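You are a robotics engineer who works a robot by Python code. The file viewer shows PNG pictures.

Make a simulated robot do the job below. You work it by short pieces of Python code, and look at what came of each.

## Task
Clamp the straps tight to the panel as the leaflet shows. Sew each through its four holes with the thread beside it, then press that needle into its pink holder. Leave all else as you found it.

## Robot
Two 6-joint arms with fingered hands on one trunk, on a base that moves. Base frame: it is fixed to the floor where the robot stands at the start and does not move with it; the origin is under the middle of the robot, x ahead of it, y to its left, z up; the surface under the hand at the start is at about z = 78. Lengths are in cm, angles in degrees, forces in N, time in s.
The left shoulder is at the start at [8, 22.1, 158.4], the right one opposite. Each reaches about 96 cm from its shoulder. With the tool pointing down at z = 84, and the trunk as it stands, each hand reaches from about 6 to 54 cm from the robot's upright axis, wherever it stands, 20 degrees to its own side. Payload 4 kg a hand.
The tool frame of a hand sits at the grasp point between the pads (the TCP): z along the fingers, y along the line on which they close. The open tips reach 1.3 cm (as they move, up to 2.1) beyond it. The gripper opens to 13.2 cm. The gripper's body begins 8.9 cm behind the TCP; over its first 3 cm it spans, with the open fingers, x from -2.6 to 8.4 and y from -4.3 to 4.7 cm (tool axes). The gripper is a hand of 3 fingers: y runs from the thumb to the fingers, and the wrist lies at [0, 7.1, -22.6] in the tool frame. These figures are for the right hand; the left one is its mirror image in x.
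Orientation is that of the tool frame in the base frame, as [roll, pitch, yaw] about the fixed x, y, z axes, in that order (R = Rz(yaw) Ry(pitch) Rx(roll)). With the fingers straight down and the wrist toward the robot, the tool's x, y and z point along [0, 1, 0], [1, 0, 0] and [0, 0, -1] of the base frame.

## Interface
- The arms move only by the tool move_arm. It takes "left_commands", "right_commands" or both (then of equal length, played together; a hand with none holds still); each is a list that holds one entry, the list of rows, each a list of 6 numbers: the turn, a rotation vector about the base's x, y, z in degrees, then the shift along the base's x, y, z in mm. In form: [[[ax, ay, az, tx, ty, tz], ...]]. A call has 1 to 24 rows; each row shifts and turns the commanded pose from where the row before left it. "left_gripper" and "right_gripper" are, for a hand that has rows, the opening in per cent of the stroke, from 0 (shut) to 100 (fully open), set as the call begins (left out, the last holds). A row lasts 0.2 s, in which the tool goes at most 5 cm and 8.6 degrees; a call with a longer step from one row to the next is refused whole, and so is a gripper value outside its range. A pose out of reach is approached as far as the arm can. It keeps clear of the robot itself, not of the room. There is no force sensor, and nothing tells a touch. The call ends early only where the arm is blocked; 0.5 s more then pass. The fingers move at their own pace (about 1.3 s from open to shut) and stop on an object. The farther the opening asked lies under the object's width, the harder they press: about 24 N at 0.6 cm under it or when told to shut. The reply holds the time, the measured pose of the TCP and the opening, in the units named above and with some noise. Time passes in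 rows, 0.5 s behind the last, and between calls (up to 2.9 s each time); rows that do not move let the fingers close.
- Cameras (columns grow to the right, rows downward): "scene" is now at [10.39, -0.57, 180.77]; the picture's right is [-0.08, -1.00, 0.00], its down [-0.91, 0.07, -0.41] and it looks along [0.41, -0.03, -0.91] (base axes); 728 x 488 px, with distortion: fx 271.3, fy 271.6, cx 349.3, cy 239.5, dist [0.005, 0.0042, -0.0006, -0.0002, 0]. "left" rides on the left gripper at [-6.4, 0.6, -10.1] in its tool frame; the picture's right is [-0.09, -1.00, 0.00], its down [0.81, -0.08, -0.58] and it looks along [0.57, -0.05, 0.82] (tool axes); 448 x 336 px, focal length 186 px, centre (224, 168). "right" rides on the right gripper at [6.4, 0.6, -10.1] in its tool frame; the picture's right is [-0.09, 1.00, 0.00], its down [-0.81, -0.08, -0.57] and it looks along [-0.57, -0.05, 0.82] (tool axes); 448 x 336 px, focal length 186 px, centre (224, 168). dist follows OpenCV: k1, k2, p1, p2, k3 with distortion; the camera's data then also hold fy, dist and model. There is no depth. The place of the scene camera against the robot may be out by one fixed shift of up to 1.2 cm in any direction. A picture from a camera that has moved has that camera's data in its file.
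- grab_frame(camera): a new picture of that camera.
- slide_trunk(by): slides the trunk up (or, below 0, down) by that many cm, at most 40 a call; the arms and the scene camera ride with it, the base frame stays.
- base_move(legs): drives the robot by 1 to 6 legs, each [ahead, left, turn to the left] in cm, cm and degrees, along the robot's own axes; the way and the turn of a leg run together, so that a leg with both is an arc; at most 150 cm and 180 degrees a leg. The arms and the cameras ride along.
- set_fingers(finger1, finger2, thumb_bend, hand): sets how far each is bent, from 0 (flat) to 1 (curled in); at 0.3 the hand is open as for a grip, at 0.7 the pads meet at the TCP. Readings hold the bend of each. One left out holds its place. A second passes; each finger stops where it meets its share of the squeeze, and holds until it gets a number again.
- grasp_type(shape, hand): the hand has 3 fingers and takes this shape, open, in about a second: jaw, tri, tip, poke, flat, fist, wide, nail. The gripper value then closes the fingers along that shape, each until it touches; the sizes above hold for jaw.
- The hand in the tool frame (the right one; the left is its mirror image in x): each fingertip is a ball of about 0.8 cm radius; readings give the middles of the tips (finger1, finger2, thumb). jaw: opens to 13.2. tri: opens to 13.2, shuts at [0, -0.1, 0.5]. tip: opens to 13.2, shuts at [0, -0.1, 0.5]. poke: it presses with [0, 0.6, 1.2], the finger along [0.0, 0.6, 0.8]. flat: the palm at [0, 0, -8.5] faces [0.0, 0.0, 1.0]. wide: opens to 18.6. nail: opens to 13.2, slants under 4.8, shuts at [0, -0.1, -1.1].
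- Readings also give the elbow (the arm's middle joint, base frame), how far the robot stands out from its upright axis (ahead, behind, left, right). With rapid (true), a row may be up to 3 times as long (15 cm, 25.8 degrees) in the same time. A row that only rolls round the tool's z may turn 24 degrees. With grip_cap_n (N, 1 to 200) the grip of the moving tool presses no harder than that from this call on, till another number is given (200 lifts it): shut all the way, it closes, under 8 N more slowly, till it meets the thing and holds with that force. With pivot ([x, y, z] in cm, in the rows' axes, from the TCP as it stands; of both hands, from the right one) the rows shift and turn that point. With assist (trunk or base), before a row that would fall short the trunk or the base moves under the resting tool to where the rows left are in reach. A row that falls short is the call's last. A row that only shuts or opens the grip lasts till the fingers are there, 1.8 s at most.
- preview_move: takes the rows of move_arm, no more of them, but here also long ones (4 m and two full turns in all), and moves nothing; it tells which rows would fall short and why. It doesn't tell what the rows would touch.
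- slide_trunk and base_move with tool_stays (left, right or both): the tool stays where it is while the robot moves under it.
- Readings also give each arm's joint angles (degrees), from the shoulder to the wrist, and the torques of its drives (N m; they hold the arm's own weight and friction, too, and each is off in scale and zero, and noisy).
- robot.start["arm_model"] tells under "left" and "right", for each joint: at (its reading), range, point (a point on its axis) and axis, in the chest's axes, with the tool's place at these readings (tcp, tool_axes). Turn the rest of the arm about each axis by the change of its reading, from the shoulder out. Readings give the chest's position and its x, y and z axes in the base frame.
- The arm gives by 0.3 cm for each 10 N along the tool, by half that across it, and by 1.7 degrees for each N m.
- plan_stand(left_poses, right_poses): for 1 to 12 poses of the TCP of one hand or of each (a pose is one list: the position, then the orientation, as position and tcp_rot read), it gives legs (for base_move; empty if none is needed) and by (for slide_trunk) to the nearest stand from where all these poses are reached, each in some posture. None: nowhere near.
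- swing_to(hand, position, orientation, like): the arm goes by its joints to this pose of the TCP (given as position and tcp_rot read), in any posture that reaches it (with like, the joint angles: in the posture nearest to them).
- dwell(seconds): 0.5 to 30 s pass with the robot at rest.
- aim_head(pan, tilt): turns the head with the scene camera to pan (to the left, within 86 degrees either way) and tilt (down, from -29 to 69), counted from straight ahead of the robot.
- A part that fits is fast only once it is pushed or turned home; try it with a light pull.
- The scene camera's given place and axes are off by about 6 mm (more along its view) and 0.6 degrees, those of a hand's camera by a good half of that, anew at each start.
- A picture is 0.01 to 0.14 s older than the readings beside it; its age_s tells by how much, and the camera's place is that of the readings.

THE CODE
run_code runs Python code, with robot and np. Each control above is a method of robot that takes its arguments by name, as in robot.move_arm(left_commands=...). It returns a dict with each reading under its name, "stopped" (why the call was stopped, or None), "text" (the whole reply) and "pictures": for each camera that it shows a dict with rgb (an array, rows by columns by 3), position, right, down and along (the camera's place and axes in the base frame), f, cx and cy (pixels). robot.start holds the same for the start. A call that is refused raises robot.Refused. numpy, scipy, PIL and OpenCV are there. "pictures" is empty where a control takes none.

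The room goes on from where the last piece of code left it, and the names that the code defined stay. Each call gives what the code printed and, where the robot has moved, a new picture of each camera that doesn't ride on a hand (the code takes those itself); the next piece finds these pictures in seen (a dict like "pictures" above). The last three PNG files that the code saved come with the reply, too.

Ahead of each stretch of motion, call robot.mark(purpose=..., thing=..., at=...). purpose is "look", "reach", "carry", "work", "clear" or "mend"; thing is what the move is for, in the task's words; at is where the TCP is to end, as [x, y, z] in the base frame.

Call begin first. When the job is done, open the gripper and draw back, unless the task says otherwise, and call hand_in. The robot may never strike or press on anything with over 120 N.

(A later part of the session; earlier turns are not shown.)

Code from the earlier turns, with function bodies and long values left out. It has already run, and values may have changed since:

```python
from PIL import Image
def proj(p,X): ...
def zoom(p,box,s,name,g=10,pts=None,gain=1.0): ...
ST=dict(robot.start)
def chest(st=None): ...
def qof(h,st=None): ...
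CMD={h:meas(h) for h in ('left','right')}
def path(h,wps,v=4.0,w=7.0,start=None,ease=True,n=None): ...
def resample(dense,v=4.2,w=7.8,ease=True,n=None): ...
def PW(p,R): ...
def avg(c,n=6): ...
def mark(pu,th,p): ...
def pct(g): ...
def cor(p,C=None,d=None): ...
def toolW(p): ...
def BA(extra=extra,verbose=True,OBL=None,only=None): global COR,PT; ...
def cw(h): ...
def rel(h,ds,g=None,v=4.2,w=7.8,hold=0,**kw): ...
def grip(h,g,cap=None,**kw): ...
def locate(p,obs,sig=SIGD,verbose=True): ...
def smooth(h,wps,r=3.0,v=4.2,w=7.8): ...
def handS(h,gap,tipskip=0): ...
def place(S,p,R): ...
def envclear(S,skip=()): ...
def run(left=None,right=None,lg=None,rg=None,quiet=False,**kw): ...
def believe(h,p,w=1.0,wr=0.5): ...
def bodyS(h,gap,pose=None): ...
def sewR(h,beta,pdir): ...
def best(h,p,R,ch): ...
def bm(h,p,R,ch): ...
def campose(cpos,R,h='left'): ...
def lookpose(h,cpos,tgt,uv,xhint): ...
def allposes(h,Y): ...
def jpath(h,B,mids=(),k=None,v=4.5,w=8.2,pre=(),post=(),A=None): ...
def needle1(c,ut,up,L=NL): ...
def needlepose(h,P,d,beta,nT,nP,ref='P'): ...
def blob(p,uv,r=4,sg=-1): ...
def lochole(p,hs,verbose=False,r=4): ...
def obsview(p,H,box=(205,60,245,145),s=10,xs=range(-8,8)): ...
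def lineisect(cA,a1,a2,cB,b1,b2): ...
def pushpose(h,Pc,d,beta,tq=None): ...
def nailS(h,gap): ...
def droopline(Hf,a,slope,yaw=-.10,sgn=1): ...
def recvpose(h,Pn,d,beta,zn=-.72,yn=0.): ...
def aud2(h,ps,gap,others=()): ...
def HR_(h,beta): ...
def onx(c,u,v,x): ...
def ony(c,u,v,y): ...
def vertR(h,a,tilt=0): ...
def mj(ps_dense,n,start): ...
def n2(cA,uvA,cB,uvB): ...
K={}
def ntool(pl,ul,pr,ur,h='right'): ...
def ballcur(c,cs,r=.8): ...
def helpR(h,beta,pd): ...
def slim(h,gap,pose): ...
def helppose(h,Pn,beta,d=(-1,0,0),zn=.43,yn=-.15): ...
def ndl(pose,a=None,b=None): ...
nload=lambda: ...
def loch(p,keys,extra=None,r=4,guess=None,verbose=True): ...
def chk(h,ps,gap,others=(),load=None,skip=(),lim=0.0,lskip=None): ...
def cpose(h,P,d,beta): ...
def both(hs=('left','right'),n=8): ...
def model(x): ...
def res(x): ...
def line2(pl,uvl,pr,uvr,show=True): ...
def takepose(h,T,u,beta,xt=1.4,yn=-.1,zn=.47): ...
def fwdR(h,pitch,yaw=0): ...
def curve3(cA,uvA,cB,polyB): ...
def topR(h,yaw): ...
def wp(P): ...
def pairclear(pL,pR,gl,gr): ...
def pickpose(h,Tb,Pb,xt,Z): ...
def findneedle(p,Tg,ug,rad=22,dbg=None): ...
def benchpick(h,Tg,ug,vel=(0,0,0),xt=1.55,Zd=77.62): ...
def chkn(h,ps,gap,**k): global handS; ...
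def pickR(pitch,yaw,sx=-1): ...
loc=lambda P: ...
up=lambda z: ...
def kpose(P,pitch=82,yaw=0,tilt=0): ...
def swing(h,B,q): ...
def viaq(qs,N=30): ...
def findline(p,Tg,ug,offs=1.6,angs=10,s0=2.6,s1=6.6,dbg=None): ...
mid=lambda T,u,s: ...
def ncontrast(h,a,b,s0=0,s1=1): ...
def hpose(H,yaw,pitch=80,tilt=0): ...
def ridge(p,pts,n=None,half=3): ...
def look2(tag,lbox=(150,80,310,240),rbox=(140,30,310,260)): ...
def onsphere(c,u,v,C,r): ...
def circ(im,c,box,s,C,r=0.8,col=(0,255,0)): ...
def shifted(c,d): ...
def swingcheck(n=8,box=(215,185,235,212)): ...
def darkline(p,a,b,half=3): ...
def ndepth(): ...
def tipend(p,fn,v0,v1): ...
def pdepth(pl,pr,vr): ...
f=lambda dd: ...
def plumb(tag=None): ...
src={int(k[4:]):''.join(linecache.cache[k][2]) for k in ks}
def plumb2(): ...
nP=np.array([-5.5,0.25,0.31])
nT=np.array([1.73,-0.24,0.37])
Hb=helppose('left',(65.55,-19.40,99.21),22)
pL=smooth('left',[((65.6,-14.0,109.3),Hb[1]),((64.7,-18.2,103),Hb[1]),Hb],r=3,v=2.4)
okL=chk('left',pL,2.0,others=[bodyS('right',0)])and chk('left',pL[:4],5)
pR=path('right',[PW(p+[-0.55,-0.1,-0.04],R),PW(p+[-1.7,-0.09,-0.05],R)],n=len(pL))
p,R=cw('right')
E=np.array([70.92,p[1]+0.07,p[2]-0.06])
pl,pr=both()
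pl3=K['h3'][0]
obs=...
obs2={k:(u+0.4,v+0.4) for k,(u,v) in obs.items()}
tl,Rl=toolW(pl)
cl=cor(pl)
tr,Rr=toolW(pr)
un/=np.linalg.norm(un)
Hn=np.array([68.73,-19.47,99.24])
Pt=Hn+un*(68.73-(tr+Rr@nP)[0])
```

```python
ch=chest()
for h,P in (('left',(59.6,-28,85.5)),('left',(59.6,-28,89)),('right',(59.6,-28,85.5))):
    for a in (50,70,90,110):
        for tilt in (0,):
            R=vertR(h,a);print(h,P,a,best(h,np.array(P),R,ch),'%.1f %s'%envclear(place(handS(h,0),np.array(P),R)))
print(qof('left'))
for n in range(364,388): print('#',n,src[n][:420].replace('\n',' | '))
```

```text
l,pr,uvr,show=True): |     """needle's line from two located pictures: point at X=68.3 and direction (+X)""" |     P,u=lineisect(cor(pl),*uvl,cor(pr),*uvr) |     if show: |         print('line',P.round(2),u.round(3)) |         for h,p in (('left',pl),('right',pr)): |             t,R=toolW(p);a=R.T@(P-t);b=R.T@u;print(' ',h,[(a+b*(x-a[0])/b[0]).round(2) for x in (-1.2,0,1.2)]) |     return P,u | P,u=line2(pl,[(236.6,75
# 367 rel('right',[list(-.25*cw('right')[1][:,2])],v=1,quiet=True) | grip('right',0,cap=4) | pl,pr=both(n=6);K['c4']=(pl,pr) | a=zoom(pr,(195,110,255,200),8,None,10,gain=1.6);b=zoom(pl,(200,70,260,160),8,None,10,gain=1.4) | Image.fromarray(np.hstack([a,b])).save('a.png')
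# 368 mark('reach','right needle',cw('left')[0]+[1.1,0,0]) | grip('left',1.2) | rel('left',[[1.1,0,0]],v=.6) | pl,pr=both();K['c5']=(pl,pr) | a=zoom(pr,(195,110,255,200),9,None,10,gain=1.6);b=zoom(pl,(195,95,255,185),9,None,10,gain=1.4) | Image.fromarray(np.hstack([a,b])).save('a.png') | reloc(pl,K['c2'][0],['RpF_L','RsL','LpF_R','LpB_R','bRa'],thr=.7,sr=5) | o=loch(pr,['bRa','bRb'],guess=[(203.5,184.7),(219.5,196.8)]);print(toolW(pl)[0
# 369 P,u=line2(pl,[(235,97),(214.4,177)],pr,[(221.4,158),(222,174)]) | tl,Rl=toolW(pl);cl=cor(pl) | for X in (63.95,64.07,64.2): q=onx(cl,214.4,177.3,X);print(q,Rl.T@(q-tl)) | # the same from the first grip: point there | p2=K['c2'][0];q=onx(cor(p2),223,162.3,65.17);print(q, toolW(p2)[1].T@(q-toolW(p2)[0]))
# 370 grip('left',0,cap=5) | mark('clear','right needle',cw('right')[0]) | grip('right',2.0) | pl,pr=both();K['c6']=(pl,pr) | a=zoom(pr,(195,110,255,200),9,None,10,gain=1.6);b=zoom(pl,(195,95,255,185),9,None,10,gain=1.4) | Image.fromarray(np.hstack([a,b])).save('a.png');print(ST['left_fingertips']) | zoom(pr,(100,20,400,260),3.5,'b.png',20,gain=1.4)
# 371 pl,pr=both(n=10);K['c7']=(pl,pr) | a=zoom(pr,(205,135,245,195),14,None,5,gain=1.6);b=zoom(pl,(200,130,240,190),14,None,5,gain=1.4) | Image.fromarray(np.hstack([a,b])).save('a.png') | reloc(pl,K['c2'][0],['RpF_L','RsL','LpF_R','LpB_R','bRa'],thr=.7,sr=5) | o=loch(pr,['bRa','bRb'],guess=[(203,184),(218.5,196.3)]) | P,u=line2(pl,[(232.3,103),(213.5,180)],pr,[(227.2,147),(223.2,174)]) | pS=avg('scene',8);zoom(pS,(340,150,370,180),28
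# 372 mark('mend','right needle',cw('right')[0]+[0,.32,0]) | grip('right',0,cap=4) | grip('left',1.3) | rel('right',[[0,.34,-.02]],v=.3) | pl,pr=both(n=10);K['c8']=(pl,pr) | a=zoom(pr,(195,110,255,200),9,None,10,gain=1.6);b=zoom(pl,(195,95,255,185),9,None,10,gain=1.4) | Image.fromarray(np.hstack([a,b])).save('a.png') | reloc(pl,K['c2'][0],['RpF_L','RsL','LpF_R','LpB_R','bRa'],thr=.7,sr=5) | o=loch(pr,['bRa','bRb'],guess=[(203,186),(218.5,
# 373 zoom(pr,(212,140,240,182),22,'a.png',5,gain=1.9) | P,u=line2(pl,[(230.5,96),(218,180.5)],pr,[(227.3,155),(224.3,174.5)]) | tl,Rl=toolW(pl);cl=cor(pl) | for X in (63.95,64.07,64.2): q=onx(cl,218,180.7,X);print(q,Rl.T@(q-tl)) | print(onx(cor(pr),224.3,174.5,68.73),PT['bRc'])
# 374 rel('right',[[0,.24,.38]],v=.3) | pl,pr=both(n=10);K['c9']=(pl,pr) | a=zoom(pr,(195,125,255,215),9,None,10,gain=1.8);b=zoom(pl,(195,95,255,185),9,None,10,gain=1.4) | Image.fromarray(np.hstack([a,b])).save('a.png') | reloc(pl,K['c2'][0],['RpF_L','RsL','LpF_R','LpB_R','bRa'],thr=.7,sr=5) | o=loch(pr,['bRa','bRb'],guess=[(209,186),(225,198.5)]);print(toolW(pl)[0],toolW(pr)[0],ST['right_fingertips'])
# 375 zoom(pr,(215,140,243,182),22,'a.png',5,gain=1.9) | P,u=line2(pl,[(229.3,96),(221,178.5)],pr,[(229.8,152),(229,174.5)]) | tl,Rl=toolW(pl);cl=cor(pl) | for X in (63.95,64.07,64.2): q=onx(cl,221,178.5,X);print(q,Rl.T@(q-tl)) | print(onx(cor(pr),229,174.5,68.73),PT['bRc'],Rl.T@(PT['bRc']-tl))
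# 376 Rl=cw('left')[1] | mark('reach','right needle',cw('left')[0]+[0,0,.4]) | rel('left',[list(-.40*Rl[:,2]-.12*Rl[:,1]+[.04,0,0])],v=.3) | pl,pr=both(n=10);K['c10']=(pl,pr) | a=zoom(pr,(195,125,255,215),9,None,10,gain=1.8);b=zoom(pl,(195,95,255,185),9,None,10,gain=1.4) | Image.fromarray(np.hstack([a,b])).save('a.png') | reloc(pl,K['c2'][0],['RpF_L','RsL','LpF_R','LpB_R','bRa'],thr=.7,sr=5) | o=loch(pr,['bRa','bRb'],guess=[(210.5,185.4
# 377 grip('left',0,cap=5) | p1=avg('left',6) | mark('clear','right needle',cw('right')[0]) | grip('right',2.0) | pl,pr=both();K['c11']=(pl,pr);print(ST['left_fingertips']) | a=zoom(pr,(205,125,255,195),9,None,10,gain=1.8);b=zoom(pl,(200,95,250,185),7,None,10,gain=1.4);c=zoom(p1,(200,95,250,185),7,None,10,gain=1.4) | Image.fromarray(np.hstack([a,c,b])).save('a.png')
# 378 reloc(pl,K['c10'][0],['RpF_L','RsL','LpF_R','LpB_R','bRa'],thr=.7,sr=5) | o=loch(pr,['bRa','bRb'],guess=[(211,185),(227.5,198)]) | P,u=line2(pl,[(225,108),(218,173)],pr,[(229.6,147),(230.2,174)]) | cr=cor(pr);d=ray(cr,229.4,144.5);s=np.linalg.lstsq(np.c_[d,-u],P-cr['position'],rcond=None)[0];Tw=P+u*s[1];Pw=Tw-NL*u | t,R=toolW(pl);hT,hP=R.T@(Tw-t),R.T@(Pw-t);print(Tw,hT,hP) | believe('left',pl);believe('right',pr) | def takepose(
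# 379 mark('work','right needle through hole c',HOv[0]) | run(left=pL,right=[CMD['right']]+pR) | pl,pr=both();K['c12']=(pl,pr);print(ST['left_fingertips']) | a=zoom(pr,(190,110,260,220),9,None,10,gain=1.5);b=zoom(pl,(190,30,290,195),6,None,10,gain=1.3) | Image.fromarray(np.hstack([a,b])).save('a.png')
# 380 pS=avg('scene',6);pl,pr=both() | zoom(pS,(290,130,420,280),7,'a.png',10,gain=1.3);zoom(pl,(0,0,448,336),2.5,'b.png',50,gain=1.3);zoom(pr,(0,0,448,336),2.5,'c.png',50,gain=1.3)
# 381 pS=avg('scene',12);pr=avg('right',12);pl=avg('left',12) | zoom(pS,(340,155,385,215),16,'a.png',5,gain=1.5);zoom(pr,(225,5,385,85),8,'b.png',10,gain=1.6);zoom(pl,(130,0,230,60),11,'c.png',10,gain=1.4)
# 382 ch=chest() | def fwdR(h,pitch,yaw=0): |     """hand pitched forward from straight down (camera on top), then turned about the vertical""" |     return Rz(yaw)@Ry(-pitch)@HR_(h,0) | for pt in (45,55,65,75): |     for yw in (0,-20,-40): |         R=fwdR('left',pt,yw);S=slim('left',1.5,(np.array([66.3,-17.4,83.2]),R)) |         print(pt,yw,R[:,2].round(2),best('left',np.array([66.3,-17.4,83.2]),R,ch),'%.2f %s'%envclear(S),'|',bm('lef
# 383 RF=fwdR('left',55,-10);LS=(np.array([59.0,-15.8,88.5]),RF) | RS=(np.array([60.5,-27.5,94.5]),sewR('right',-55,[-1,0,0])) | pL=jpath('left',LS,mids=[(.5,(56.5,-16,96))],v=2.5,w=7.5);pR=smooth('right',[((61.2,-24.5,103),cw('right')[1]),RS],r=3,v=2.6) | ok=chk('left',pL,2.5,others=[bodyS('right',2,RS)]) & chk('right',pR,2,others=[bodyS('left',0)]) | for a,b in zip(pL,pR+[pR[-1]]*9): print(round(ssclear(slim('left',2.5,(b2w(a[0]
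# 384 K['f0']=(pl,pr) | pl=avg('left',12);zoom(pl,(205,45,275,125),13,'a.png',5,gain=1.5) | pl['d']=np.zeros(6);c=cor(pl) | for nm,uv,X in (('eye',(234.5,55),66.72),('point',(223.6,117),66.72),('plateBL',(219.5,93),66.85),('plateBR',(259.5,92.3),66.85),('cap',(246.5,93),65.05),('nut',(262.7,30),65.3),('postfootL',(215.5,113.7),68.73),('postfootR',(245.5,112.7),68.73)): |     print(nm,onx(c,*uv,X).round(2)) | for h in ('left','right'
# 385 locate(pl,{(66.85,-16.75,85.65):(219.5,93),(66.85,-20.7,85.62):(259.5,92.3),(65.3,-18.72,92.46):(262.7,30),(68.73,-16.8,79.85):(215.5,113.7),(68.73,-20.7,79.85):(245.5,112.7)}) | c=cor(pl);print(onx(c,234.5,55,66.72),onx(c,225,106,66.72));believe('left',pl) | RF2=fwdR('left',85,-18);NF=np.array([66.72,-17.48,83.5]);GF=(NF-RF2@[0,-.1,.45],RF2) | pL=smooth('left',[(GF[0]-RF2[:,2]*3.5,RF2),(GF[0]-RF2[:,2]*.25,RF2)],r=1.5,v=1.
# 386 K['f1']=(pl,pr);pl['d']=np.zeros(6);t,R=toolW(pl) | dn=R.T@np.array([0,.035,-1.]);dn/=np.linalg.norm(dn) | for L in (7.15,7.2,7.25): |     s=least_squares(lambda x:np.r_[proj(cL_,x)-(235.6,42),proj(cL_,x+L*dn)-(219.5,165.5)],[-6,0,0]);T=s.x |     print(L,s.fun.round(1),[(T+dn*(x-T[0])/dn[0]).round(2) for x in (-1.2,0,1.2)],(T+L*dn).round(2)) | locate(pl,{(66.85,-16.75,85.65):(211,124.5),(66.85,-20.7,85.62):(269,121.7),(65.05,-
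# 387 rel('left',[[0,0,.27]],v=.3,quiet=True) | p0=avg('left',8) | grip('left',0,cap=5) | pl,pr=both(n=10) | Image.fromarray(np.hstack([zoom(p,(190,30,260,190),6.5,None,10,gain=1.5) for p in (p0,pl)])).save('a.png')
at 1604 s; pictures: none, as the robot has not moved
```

```python
for h,P in (('left',(59.6,-28,85.5)),('right',(59.6,-28,85.5))):
    for a in (50,70,90,110):
        R=vertR(h,a);print(h,P,a,best(h,np.array(P),R,ch),'%.1f %s'%envclear(place(handS(h,0),np.array(P),R)))
print(qof('left'),qof('right'))
for P in ((56,-26,96),(55,-24,104),(58,-28,95)):
    for a in (50,70,90): print(P,a,best('left',np.array(P,float),vertR('left',a),ch))
for n in (362,363,364,365): print('#',n,src[n][-330:].replace('\n',' | '))
```

```text
left (59.6, -28, 85.5) 50 [-28, 9, 53, 109, -58, -33] m51 | [-28, 9, 53, -71, 58, 147] m25 1.4 table
left (59.6, -28, 85.5) 70 [-40, 6, 58, 139, -33, -54] m24 | [-40, 6, 58, -41, 33, 126] m46 1.4 table
left (59.6, -28, 85.5) 90 [-52, 10, 52, -158, -30, -110] m6 | [-52, 10, 52, 22, 30, 70] m49 1.8 table
left (59.6, -28, 85.5) 110 [-59, 26, 26, -127, -51, -129] m24 | [-59, 26, 26, 53, 51, 51] m24 2.0 holdR
right (59.6, -28, 85.5) 50 [22, 5, 59, 85, -101, -27] m14 | [22, 5, 59, -95, 101, 153] m14 1.7 table
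right (59.6, -28, 85.5) 70 [17, -7, 72, 96, -77, -26] m37 | [17, -7, 72, -84, 77, 154] m17 1.4 table
right (59.6, -28, 85.5) 90 [2, -14, 79, 116, -48, -36] m47 | [2, -14, 79, -64, 48, 144] m28 1.8 table
right (59.6, -28, 85.5) 110 [-18, -14, 78, -4, 26, 94] m52 2.0 holdR
[-15.5  27.6  83.3  58.6 -87.5 114.8] [  7.4  30.8  63.6  88.2 -94.2  96.2]
(56, -26, 96) 50 [-28, -5, 89, 94, -53, -8] m58 | [-28, -5, 89, -86, 53, 172] m0
(56, -26, 96) 70 [-41, -8, 92, 107, -20, -18] m55 | [-41, -8, 92, -73, 20, 162] m9
(56, -26, 96) 90 [-55, -3, 87, -114, -15, -155] m16 | [-55, -3, 87, 66, 15, 25] m52
(55, -24, 104) 50 [-26, -8, 106, 85, -56, 9] m41 | [-26, -8, 106, -95, 56, -171] m0
(55, -24, 104) 70 [-40, -12, 109, 73, -22, 19] m38 | [-40, -12, 109, -107, 22, -161] m10
(55, -24, 104) 90 [-54, -8, 105, -61, -15, 150] m21 | [-54, -8, 105, 119, 15, -30] m41
(58, -28, 95) 50 [-29, 0, 82, 96, -52, -10] m62 | [-29, 0, 82, -84, 52, 170] m2
(58, -28, 95) 70 [-42, -3, 85, 111, -21, -23] m52 | [-42, -3, 85, -69, 21, 157] m14
(58, -28, 95) 90 [-54, 1, 80, -123, -15, -147] m25 | [-54, 1, 80, 57, 15, 33] m53
# 362 bRa','bRb'],guess=[(203,187),(219.5,199.8)]) | tl,Rl=toolW(pl);print(tl,cw('left')[0],toolW(pr)[0],cw('right')[0]) | T_,P_=ndl(toolW(pr));print(T_,P_) | tt,pt_=Rl.T@(T_-tl),Rl.T@(P_-tl);print('in left tool',tt,pt_,'proj',proj(cL_,pt_)) | for z in (.3,.43,.55): print(onz(cL_,223,162.3,z),onz(cL_,226.9,112.3,z)) | print(Rl.T@(PT['bRc']-tl))
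# 363 mark('reach','right needle',cw('left')[0]) | grip('left',0,cap=5) | pl,pr=both() | zoom(pl,(190,90,260,190),10,'a.png',10,gain=1.4);zoom(pr,(195,110,255,200),10,'b.png',10,gain=1.6) | pS=avg('scene',6);zoom(pS,(335,135,385,185),18,'c.png',10,gain=1.3)
# 364 mark('work','right needle through hole c',cw('left')[0]-[1,0,0]) | grip('right',1.1) | rel('left',[[-1.1,0,0]],v=.4) | print(ST['left_fingertips'],ST['right_fingertips']) | pl,pr=both() | zoom(pl,(190,90,260,190),10,'a.png',10,gain=1.4);zoom(pr,(195,110,255,200),10,'b.png',10,gain=1.6)
# 365 K['c3']=(pl,pr) | zoom(pl,(195,20,275,110),11,'a.png',5,gain=1.4) | reloc(pl,K['c2'][0],['RpF_L','RsL','LpF_R','LpB_R','bRa'],thr=.7,sr=5) | o=loch(pr,['bRa','bRb'],guess=[(202.5,186.3),(218.5,199)]) | cl,cr=cor(pl),cor(pr);tl,Rl=toolW(pl);tr,Rr=toolW(pr);print(tl,tr) | print(n2(cl,[(224.8,132),(221,152)],cr,[(218.6,147),(221,175)]))
at 1604 s; pictures: none, as the robot has not moved
```

```python
believe('left',pl);believe('right',pr)
p,R=cw('left')
mark('reach','right needle (point)',p+[0.2,0,0.1])
run(left=[PW(p+[0.22,0,0]-0.14*R[:,2]-0.08*R[:,1],R)]*2,quiet=True)
p1=avg('left',4)
grip('left',0,cap=5)
p2=avg('left',4);print(ST['left_fingertips'])
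mark('work','right needle through hole b',cw('left')[0]-[2.5,0,0])
grip('right',2.0,cap=15)
rel('left',[[-2.6,0,0]],v=.5)
pl,pr=both();K['h5']=(pl,pr);print(ST['left_fingertips'])
zoom(pl,(170,40,290,200),6,'a.png',10,gain=1.4);zoom(pr,(190,120,270,240),8,'b.png',10,gain=1.6)
```

```text
t 1606.2 gap 0.0 [[-1.22, 0.72, 0.65], [1.22, 0.26, 0.5], [0.02, -0.82, 0.37]] [0.7, 0.72, 0.7]
[[-1.22, 0.72, 0.65], [1.22, 0.26, 0.5], [0.02, -0.82, 0.37]]
t 1607.6 gap 2.08 [[1.25, 1.81, 0.55], [-1.13, 1.79, 0.53], [-0.02, -1.91, 0.42]] [0.63, 0.64, 0.63]
t 1609.5
left W [ 63.21 -18.98  99.77] err [0.07 0.25 0.17] rot err [ 0.16 -0.1   0.02] gap 0.0 q [-16.2  24.2  89.   58.2 -88.1 117.2]
[[-1.22, 0.72, 0.65], [1.27, 0.29, 0.43], [0.06, -0.69, 0.38]]
at 1610 s; pictures: scene, a.png, b.png
```

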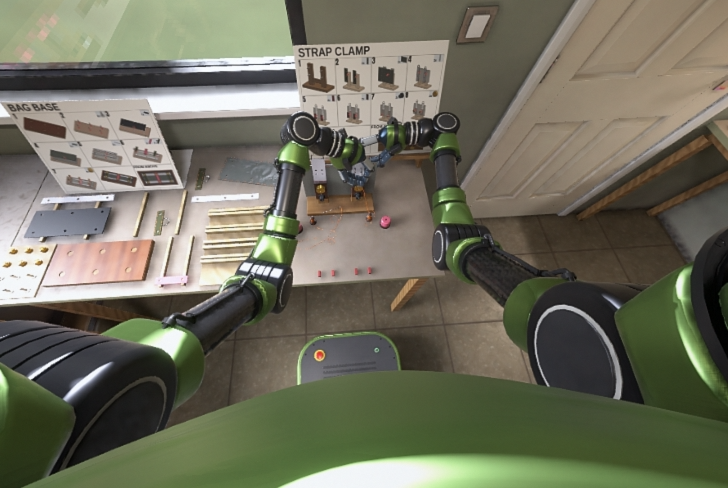

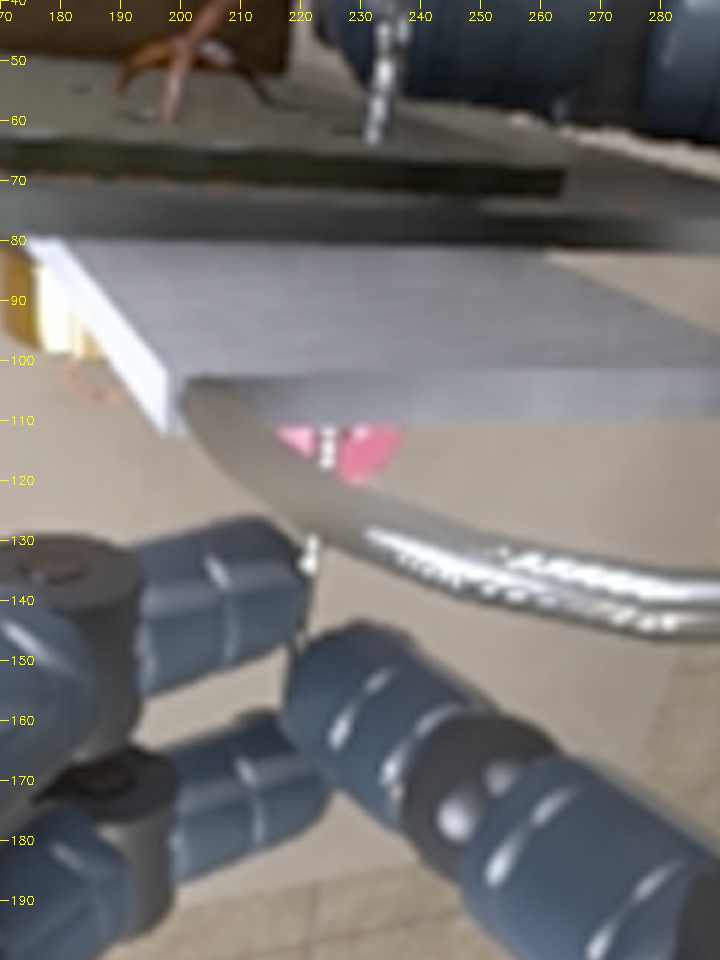

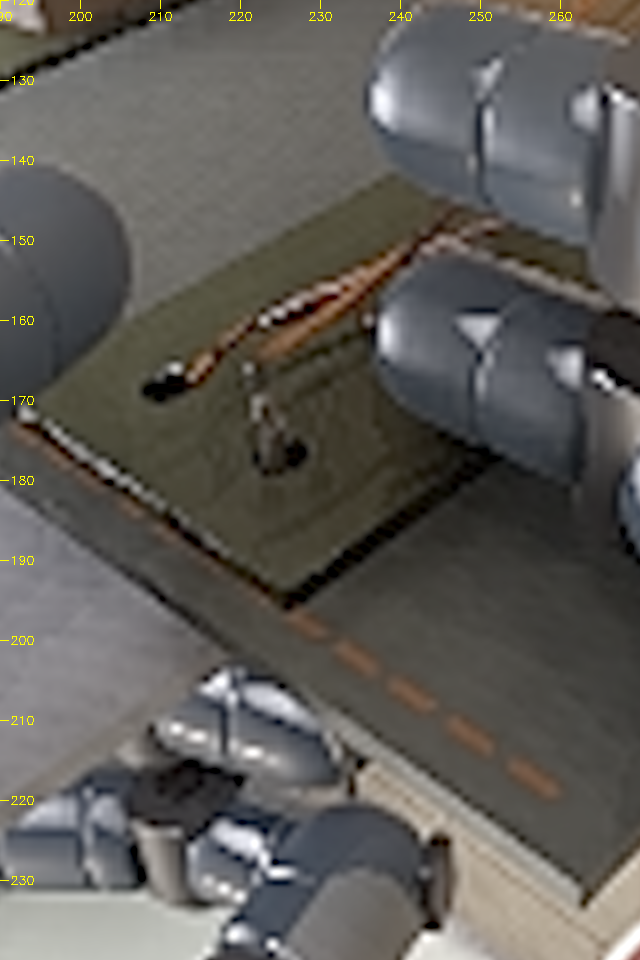

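```python
p,R=cw('right');R48=sewR('right',-48,[-1,0,0])
Wt=(np.array([62.8,-26.2,103.8]),R48)
pR=smooth('right',[(np.array([72,-23,102.5]),R48),(np.array([71,-27.5,106]),R48),(np.array([65,-27.5,105.8]),R48),Wt],r=2,v=2.6)
pl_,Rl_=cw('left')
pL=[CMD['left']]*(len(pR)-4)+resample([CMD['left'],PW(pl_+[-2.6,0,0],Rl_)],v=0.55)
pL+=resample([pL[-1],PW(np.array([52.5,-18.5,99.8]),Rl_)],v=1.2)
assert chk('right',pR,2.0,lim=-0.3) and chk('right',pR[2:] if 0 else pR,2.0,lim=-0.3);print(pairclear(pL,pR,0,2))
print([round(envclear(slim('right',2,wp(x)))[0],1) for x in pR])
mark('work','right needle through hole b',(52.5,-18.5,99.8))
run(left=pL,right=pR)
pl,pr=both();K['h6']=(pl,pr);print(ST['left_fingertips'])
zoom(pl,(120,10,340,210),5,'a.png',10,gain=1.3);zoom(pr,(100,100,340,300),5,'b.png',10,gain=1.4)
```

```text
right 9 rows env (np.float64(0.13), 'panelJ', array([ 71. , -20.1,  99.8])) other 9.0 load (9, '') margin 10 err 0.00
right 9 rows env (np.float64(0.13), 'panelJ', array([ 71. , -20.1,  99.8])) other 9.0 load (9, '') margin 10 err 0.00
[3.8, 5.0, 6.2, 6.8, 6.6, 5.1, 3.8, 2.2, 1.5, 1.8, 1.9, 2.3, 3.2, 4.2, 5.2, 6.3, 7.4, 8.5, 9.0]
[np.float64(0.4), np.float64(1.1), np.float64(1.4), np.float64(2.7), np.float64(4.2), np.float64(4.3), np.float64(4.3), np.float64(4.2), np.float64(4.3)]
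t 1613.9
left W [ 52.45 -18.47 100.  ] err [-0.05  0.03  0.2 ] rot err [ 0.05 -0.22  0.11] gap 0.0 q [-19.    9.5 110.7  56.8 -89.7 124.4]
right W [ 62.8  -26.1  103.76] err [ 0.    0.1  -0.04] rot err [-0.01 -0.03 -0.23] gap 2.07 q [  15.6   20.8   86.7   92.4 -104.3  107.4]
[[-1.24, 0.44, 0.37], [1.27, 0.29, 0.43], [-0.02, -0.44, 0.29]]
at 1614 s; pictures: scene, a.png, b.png
```

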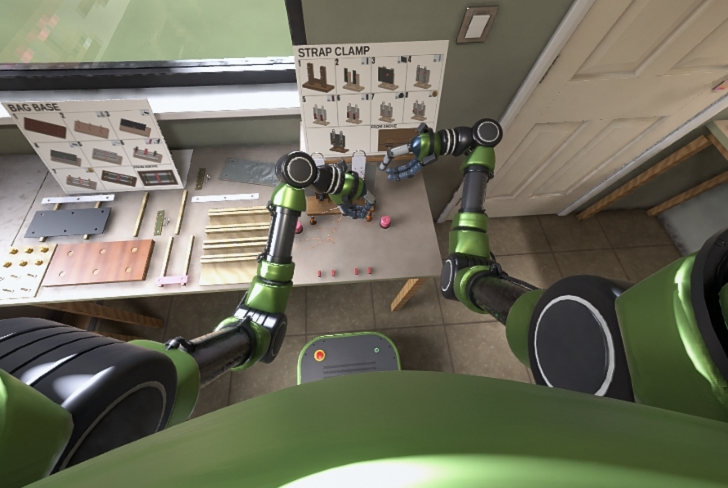

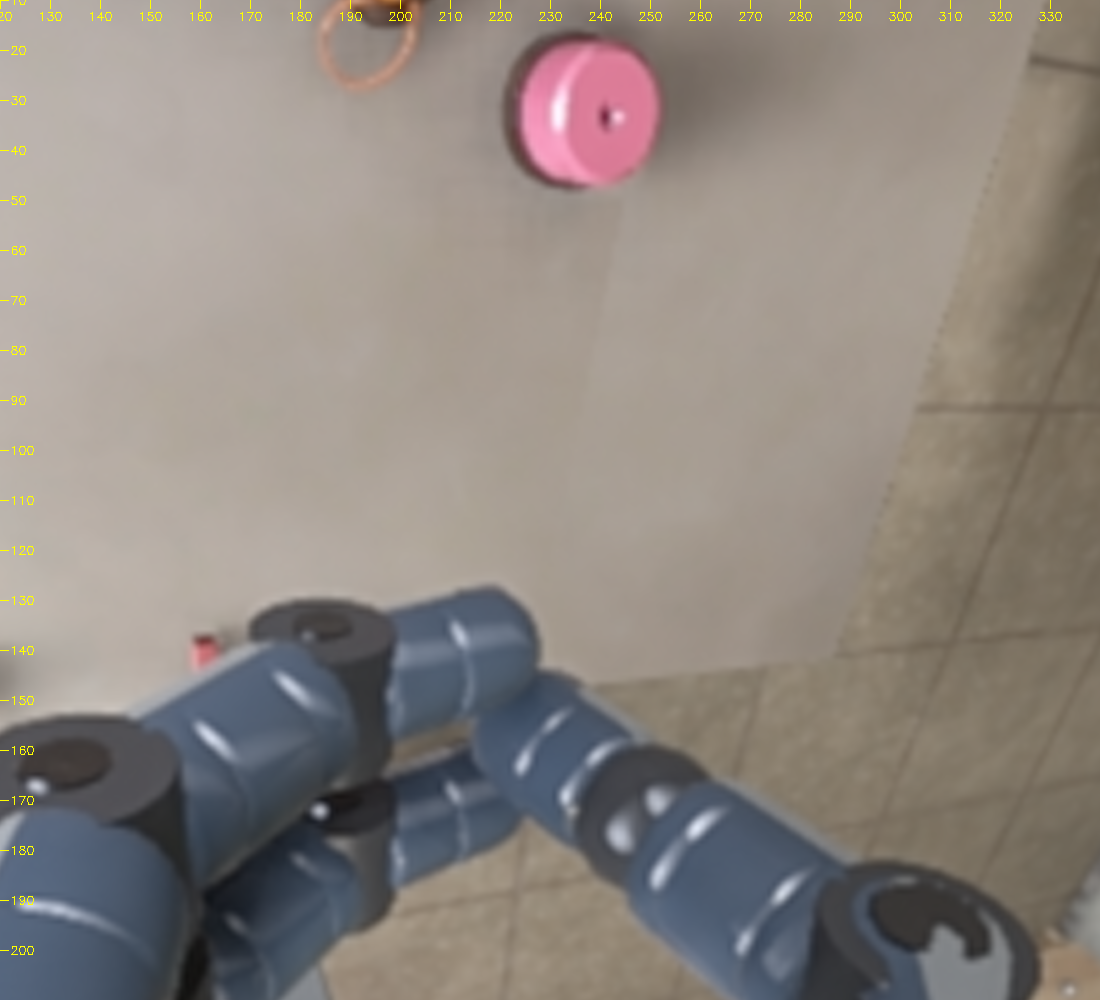

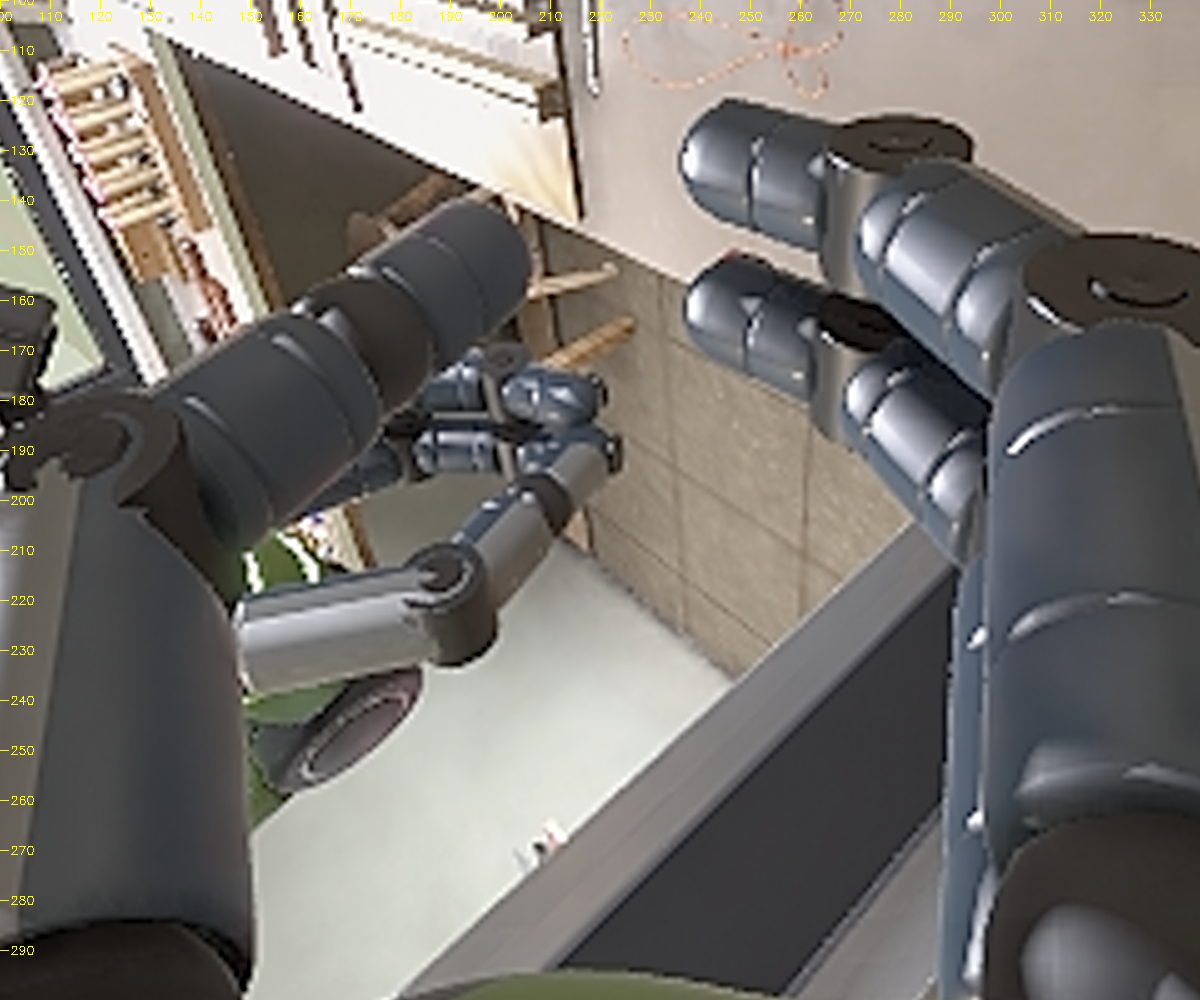

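```python
pr=avg('right',3);K['h7r']=pr
zoom(K['h6'][1],(130,10,300,140),6,'a.png',10,gain=1.2);zoom(pr,(130,10,300,140),6,'b.png',10,gain=1.2)
```

```text
at 1617 s; pictures: a.png, b.png
```

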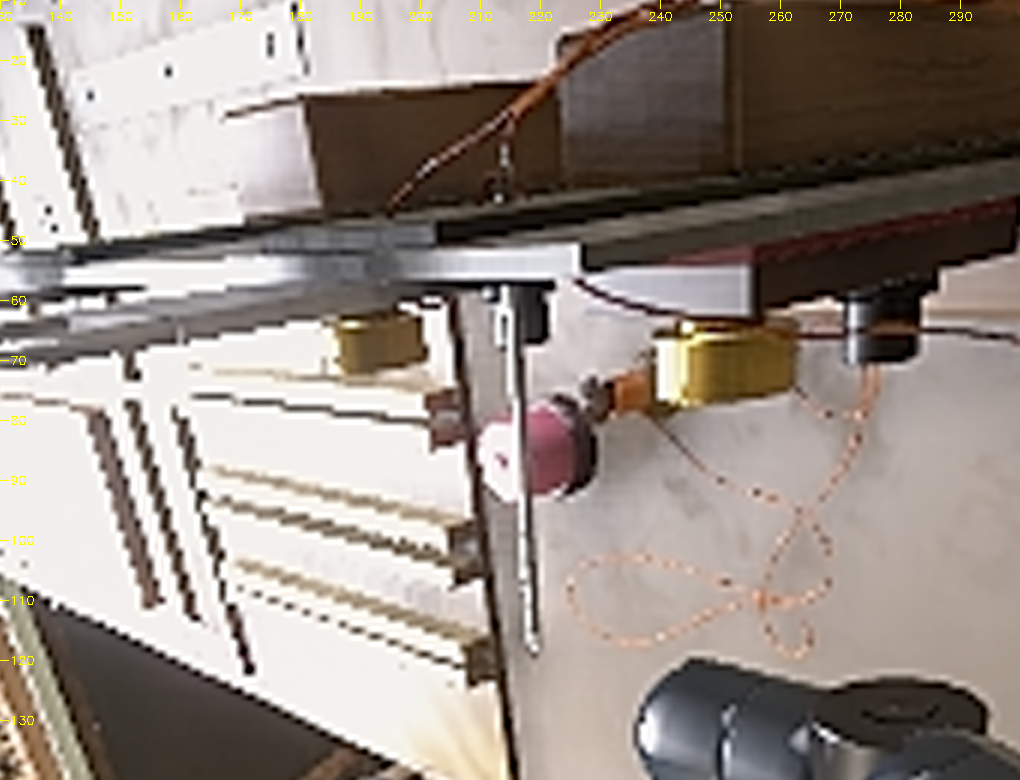

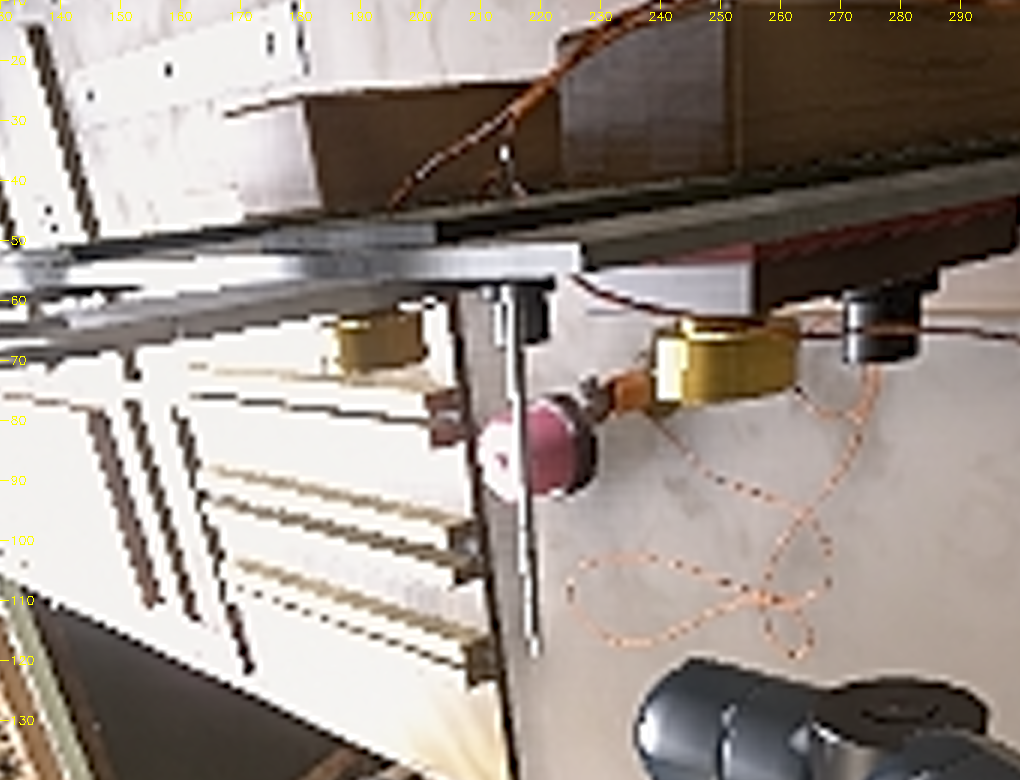

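```python
pr=avg('right',10);K['h8r']=pr;pr['d']=np.zeros(6);cr=cor(pr)
a=zoom(pr,(195,20,245,70),15,None,5,gain=1.3);b=zoom(pr,(195,80,245,130),15,None,5,gain=1.0);Image.fromarray(np.hstack([a,b])).save('a.png')
print({k:proj(cr,PT[k]).round(1) for k in ('sRb','bRb','bRa','RpF_R','RpB_R','RpB_L','RuT','RlT','LuT','LlT','hL')},cr['position'])
```

```text
{'sRb': array([204.2,  57.2]), 'bRb': array([202.7,  45.5]), 'bRa': array([191.3,  46.4]), 'RpF_R': array([253.9,  38.9]), 'RpB_R': array([253.9,  10.2]), 'RpB_L': array([224.4,  16.7]), 'RuT': array([250.7,  74.1]), 'RlT': array([276.6,  66.6]), 'LuT': array([192.9,  69.8]), 'LlT': array([217.2,  64.6]), 'hL': array([213.9,  86. ])} [ 69.18 -34.63 110.3 ]
at 1620 s; pictures: a.png
```

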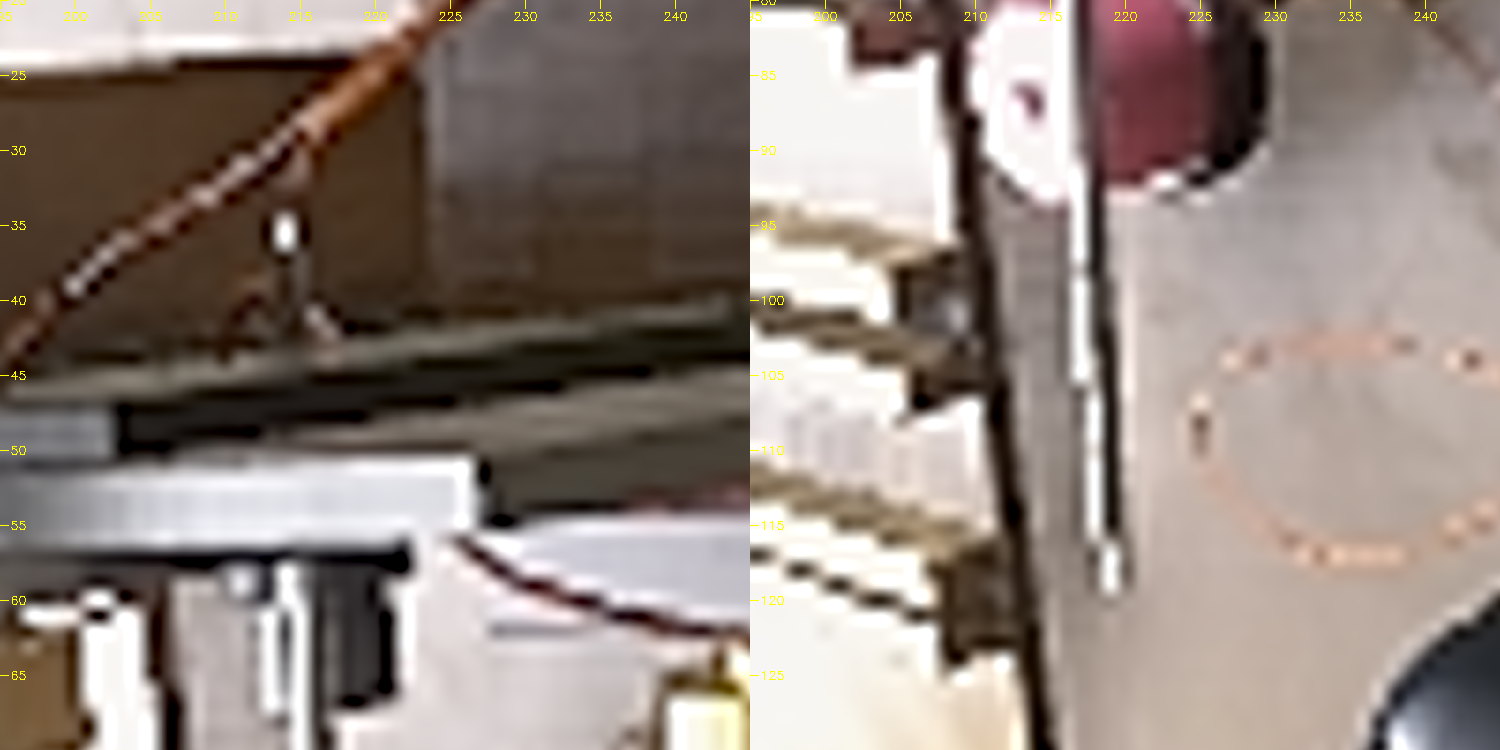

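```python
ps_=avg('scene',24);K['h9s']=ps_
zoom(ps_,(340,150,385,200),18,'a.png',5,gain=0.9)
pl5,pr5=K['h5'];a=zoom(pr5,(200,150,245,195),16,None,5,gain=1.8);b=zoom(pl5,(185,25,255,70),16,None,5,gain=1.6);Image.fromarray(np.hstack([a,b])).save('b.png')
zoom(pr,(150,0,310,125),8,'c.png',10,gain=1.3,pts=np.array([PT[k] for k in ('sRa','sRb','sRc','sRd','bRa','bRb','bRc','bRd','RpF_R','RpB_L','RsR')]))
```

```text
at 1624 s; pictures: a.png, b.png, c.png
```

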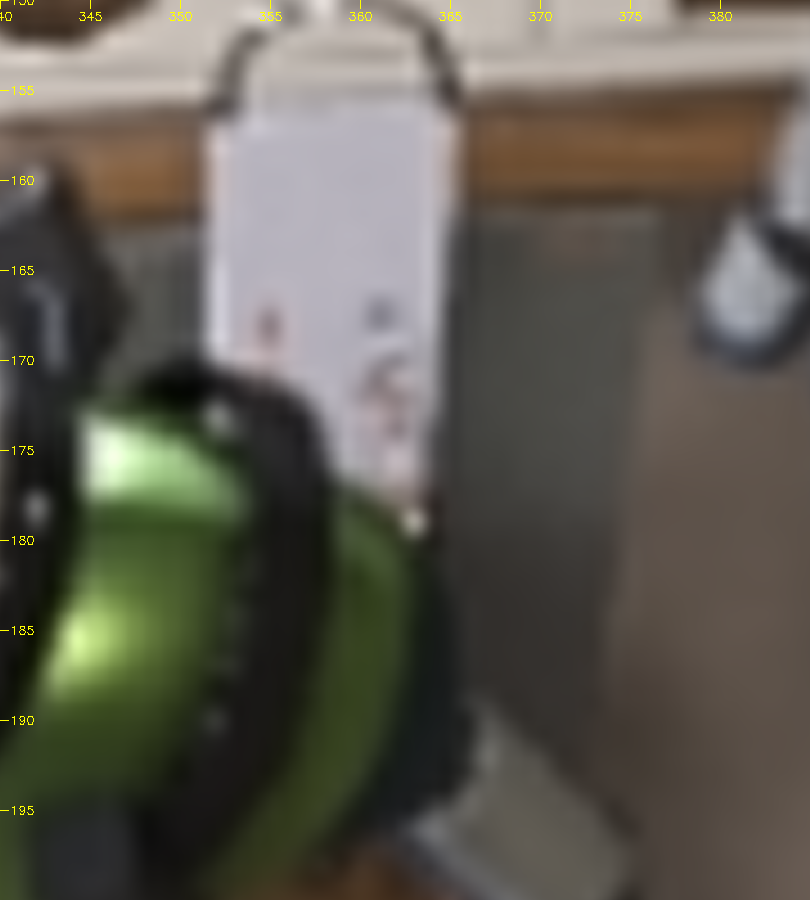

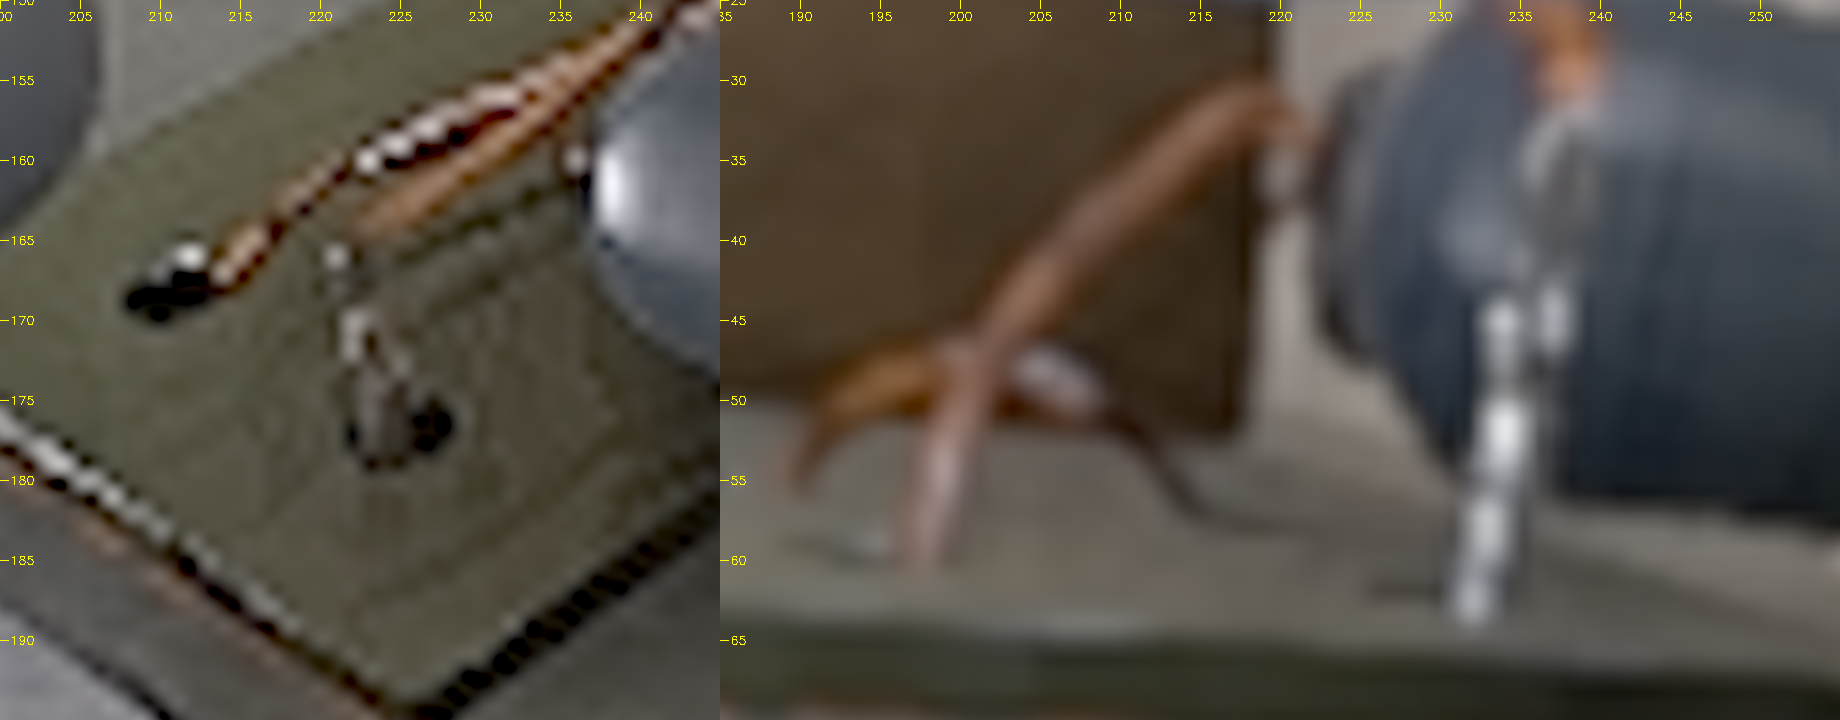

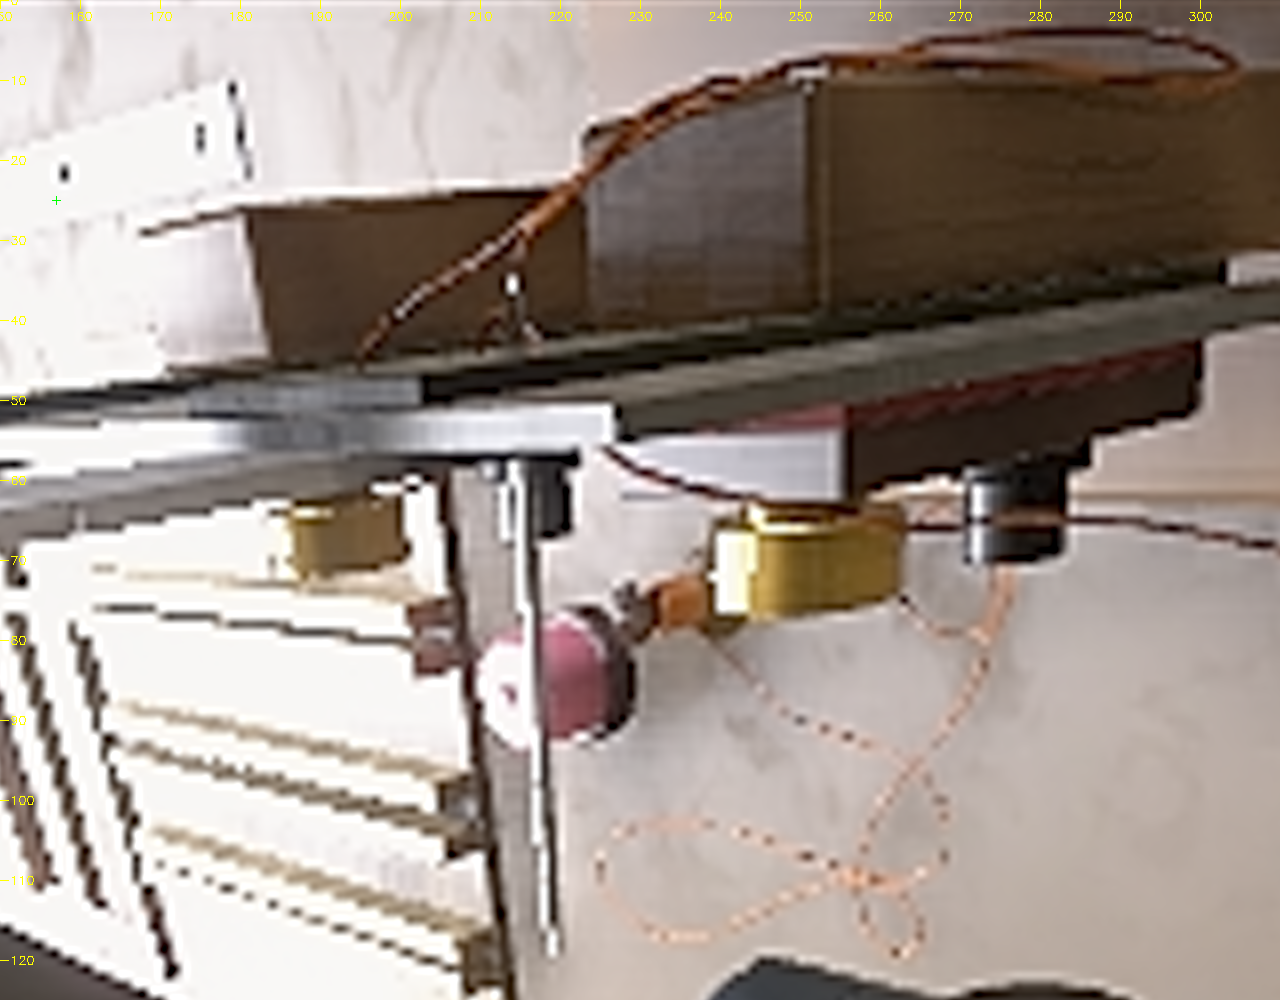

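```python
R40=sewR('right',-40,[-1,0,0])
N0=np.array([65.6,-19.75,98.2]);G0=N0-R40@[0,-.05,.42]
pR=smooth('right',[(G0-3.0*R40[:,2],R40)],v=1.6)
pL=smooth('left',[(np.array([60.3,-14.0,102.5]),cw('left')[1])],v=2.2)
assert chk('right',pR,1.8) and chk('left',pL,2.5);print(pairclear(pL,pR,2.5,1.8))
mark('mend','right needle: lead it back into hole b',G0)
run(left=pL,right=pR,lg=pct(2.5),rg=pct(1.8),grip_cap_n=15)
pl,pr=both();K['i1']=(pl,pr)
zoom(pl,(150,10,350,170),5.5,'a.png',10,gain=1.3);zoom(pr,(150,60,310,220),5.5,'b.png',10,gain=1.3)
```

```text
right 5 rows env (np.float64(0.52), 'panelJ', array([ 65.6, -22. , 100.8])) other 9.0 load (9, '') margin 11 err 0.01
left 6 rows env (np.float64(3.47), 'ring2L', array([ 60.3, -14. , 102.5])) other 9.0 load (9, '') margin 20 err 0.00
[8.4, 7.5, 6.6, 5.7, 4.9, 4.5]
t 1625.4
left W [ 60.42 -13.88 102.76] err [0.12 0.12 0.26] rot err [-0.01 -0.26  0.01] gap 2.48 q [-10.9  20.2 100.4  60.9 -96.  121.2]
right W [ 65.69 -21.95 100.66] err [ 0.09  0.04 -0.12] rot err [-0.03 -0.29 -0.05] gap 1.66 q [  8.7  23.2  82.7  82.3 -99.9 104.1]
at 1626 s; pictures: scene, a.png, b.png
```

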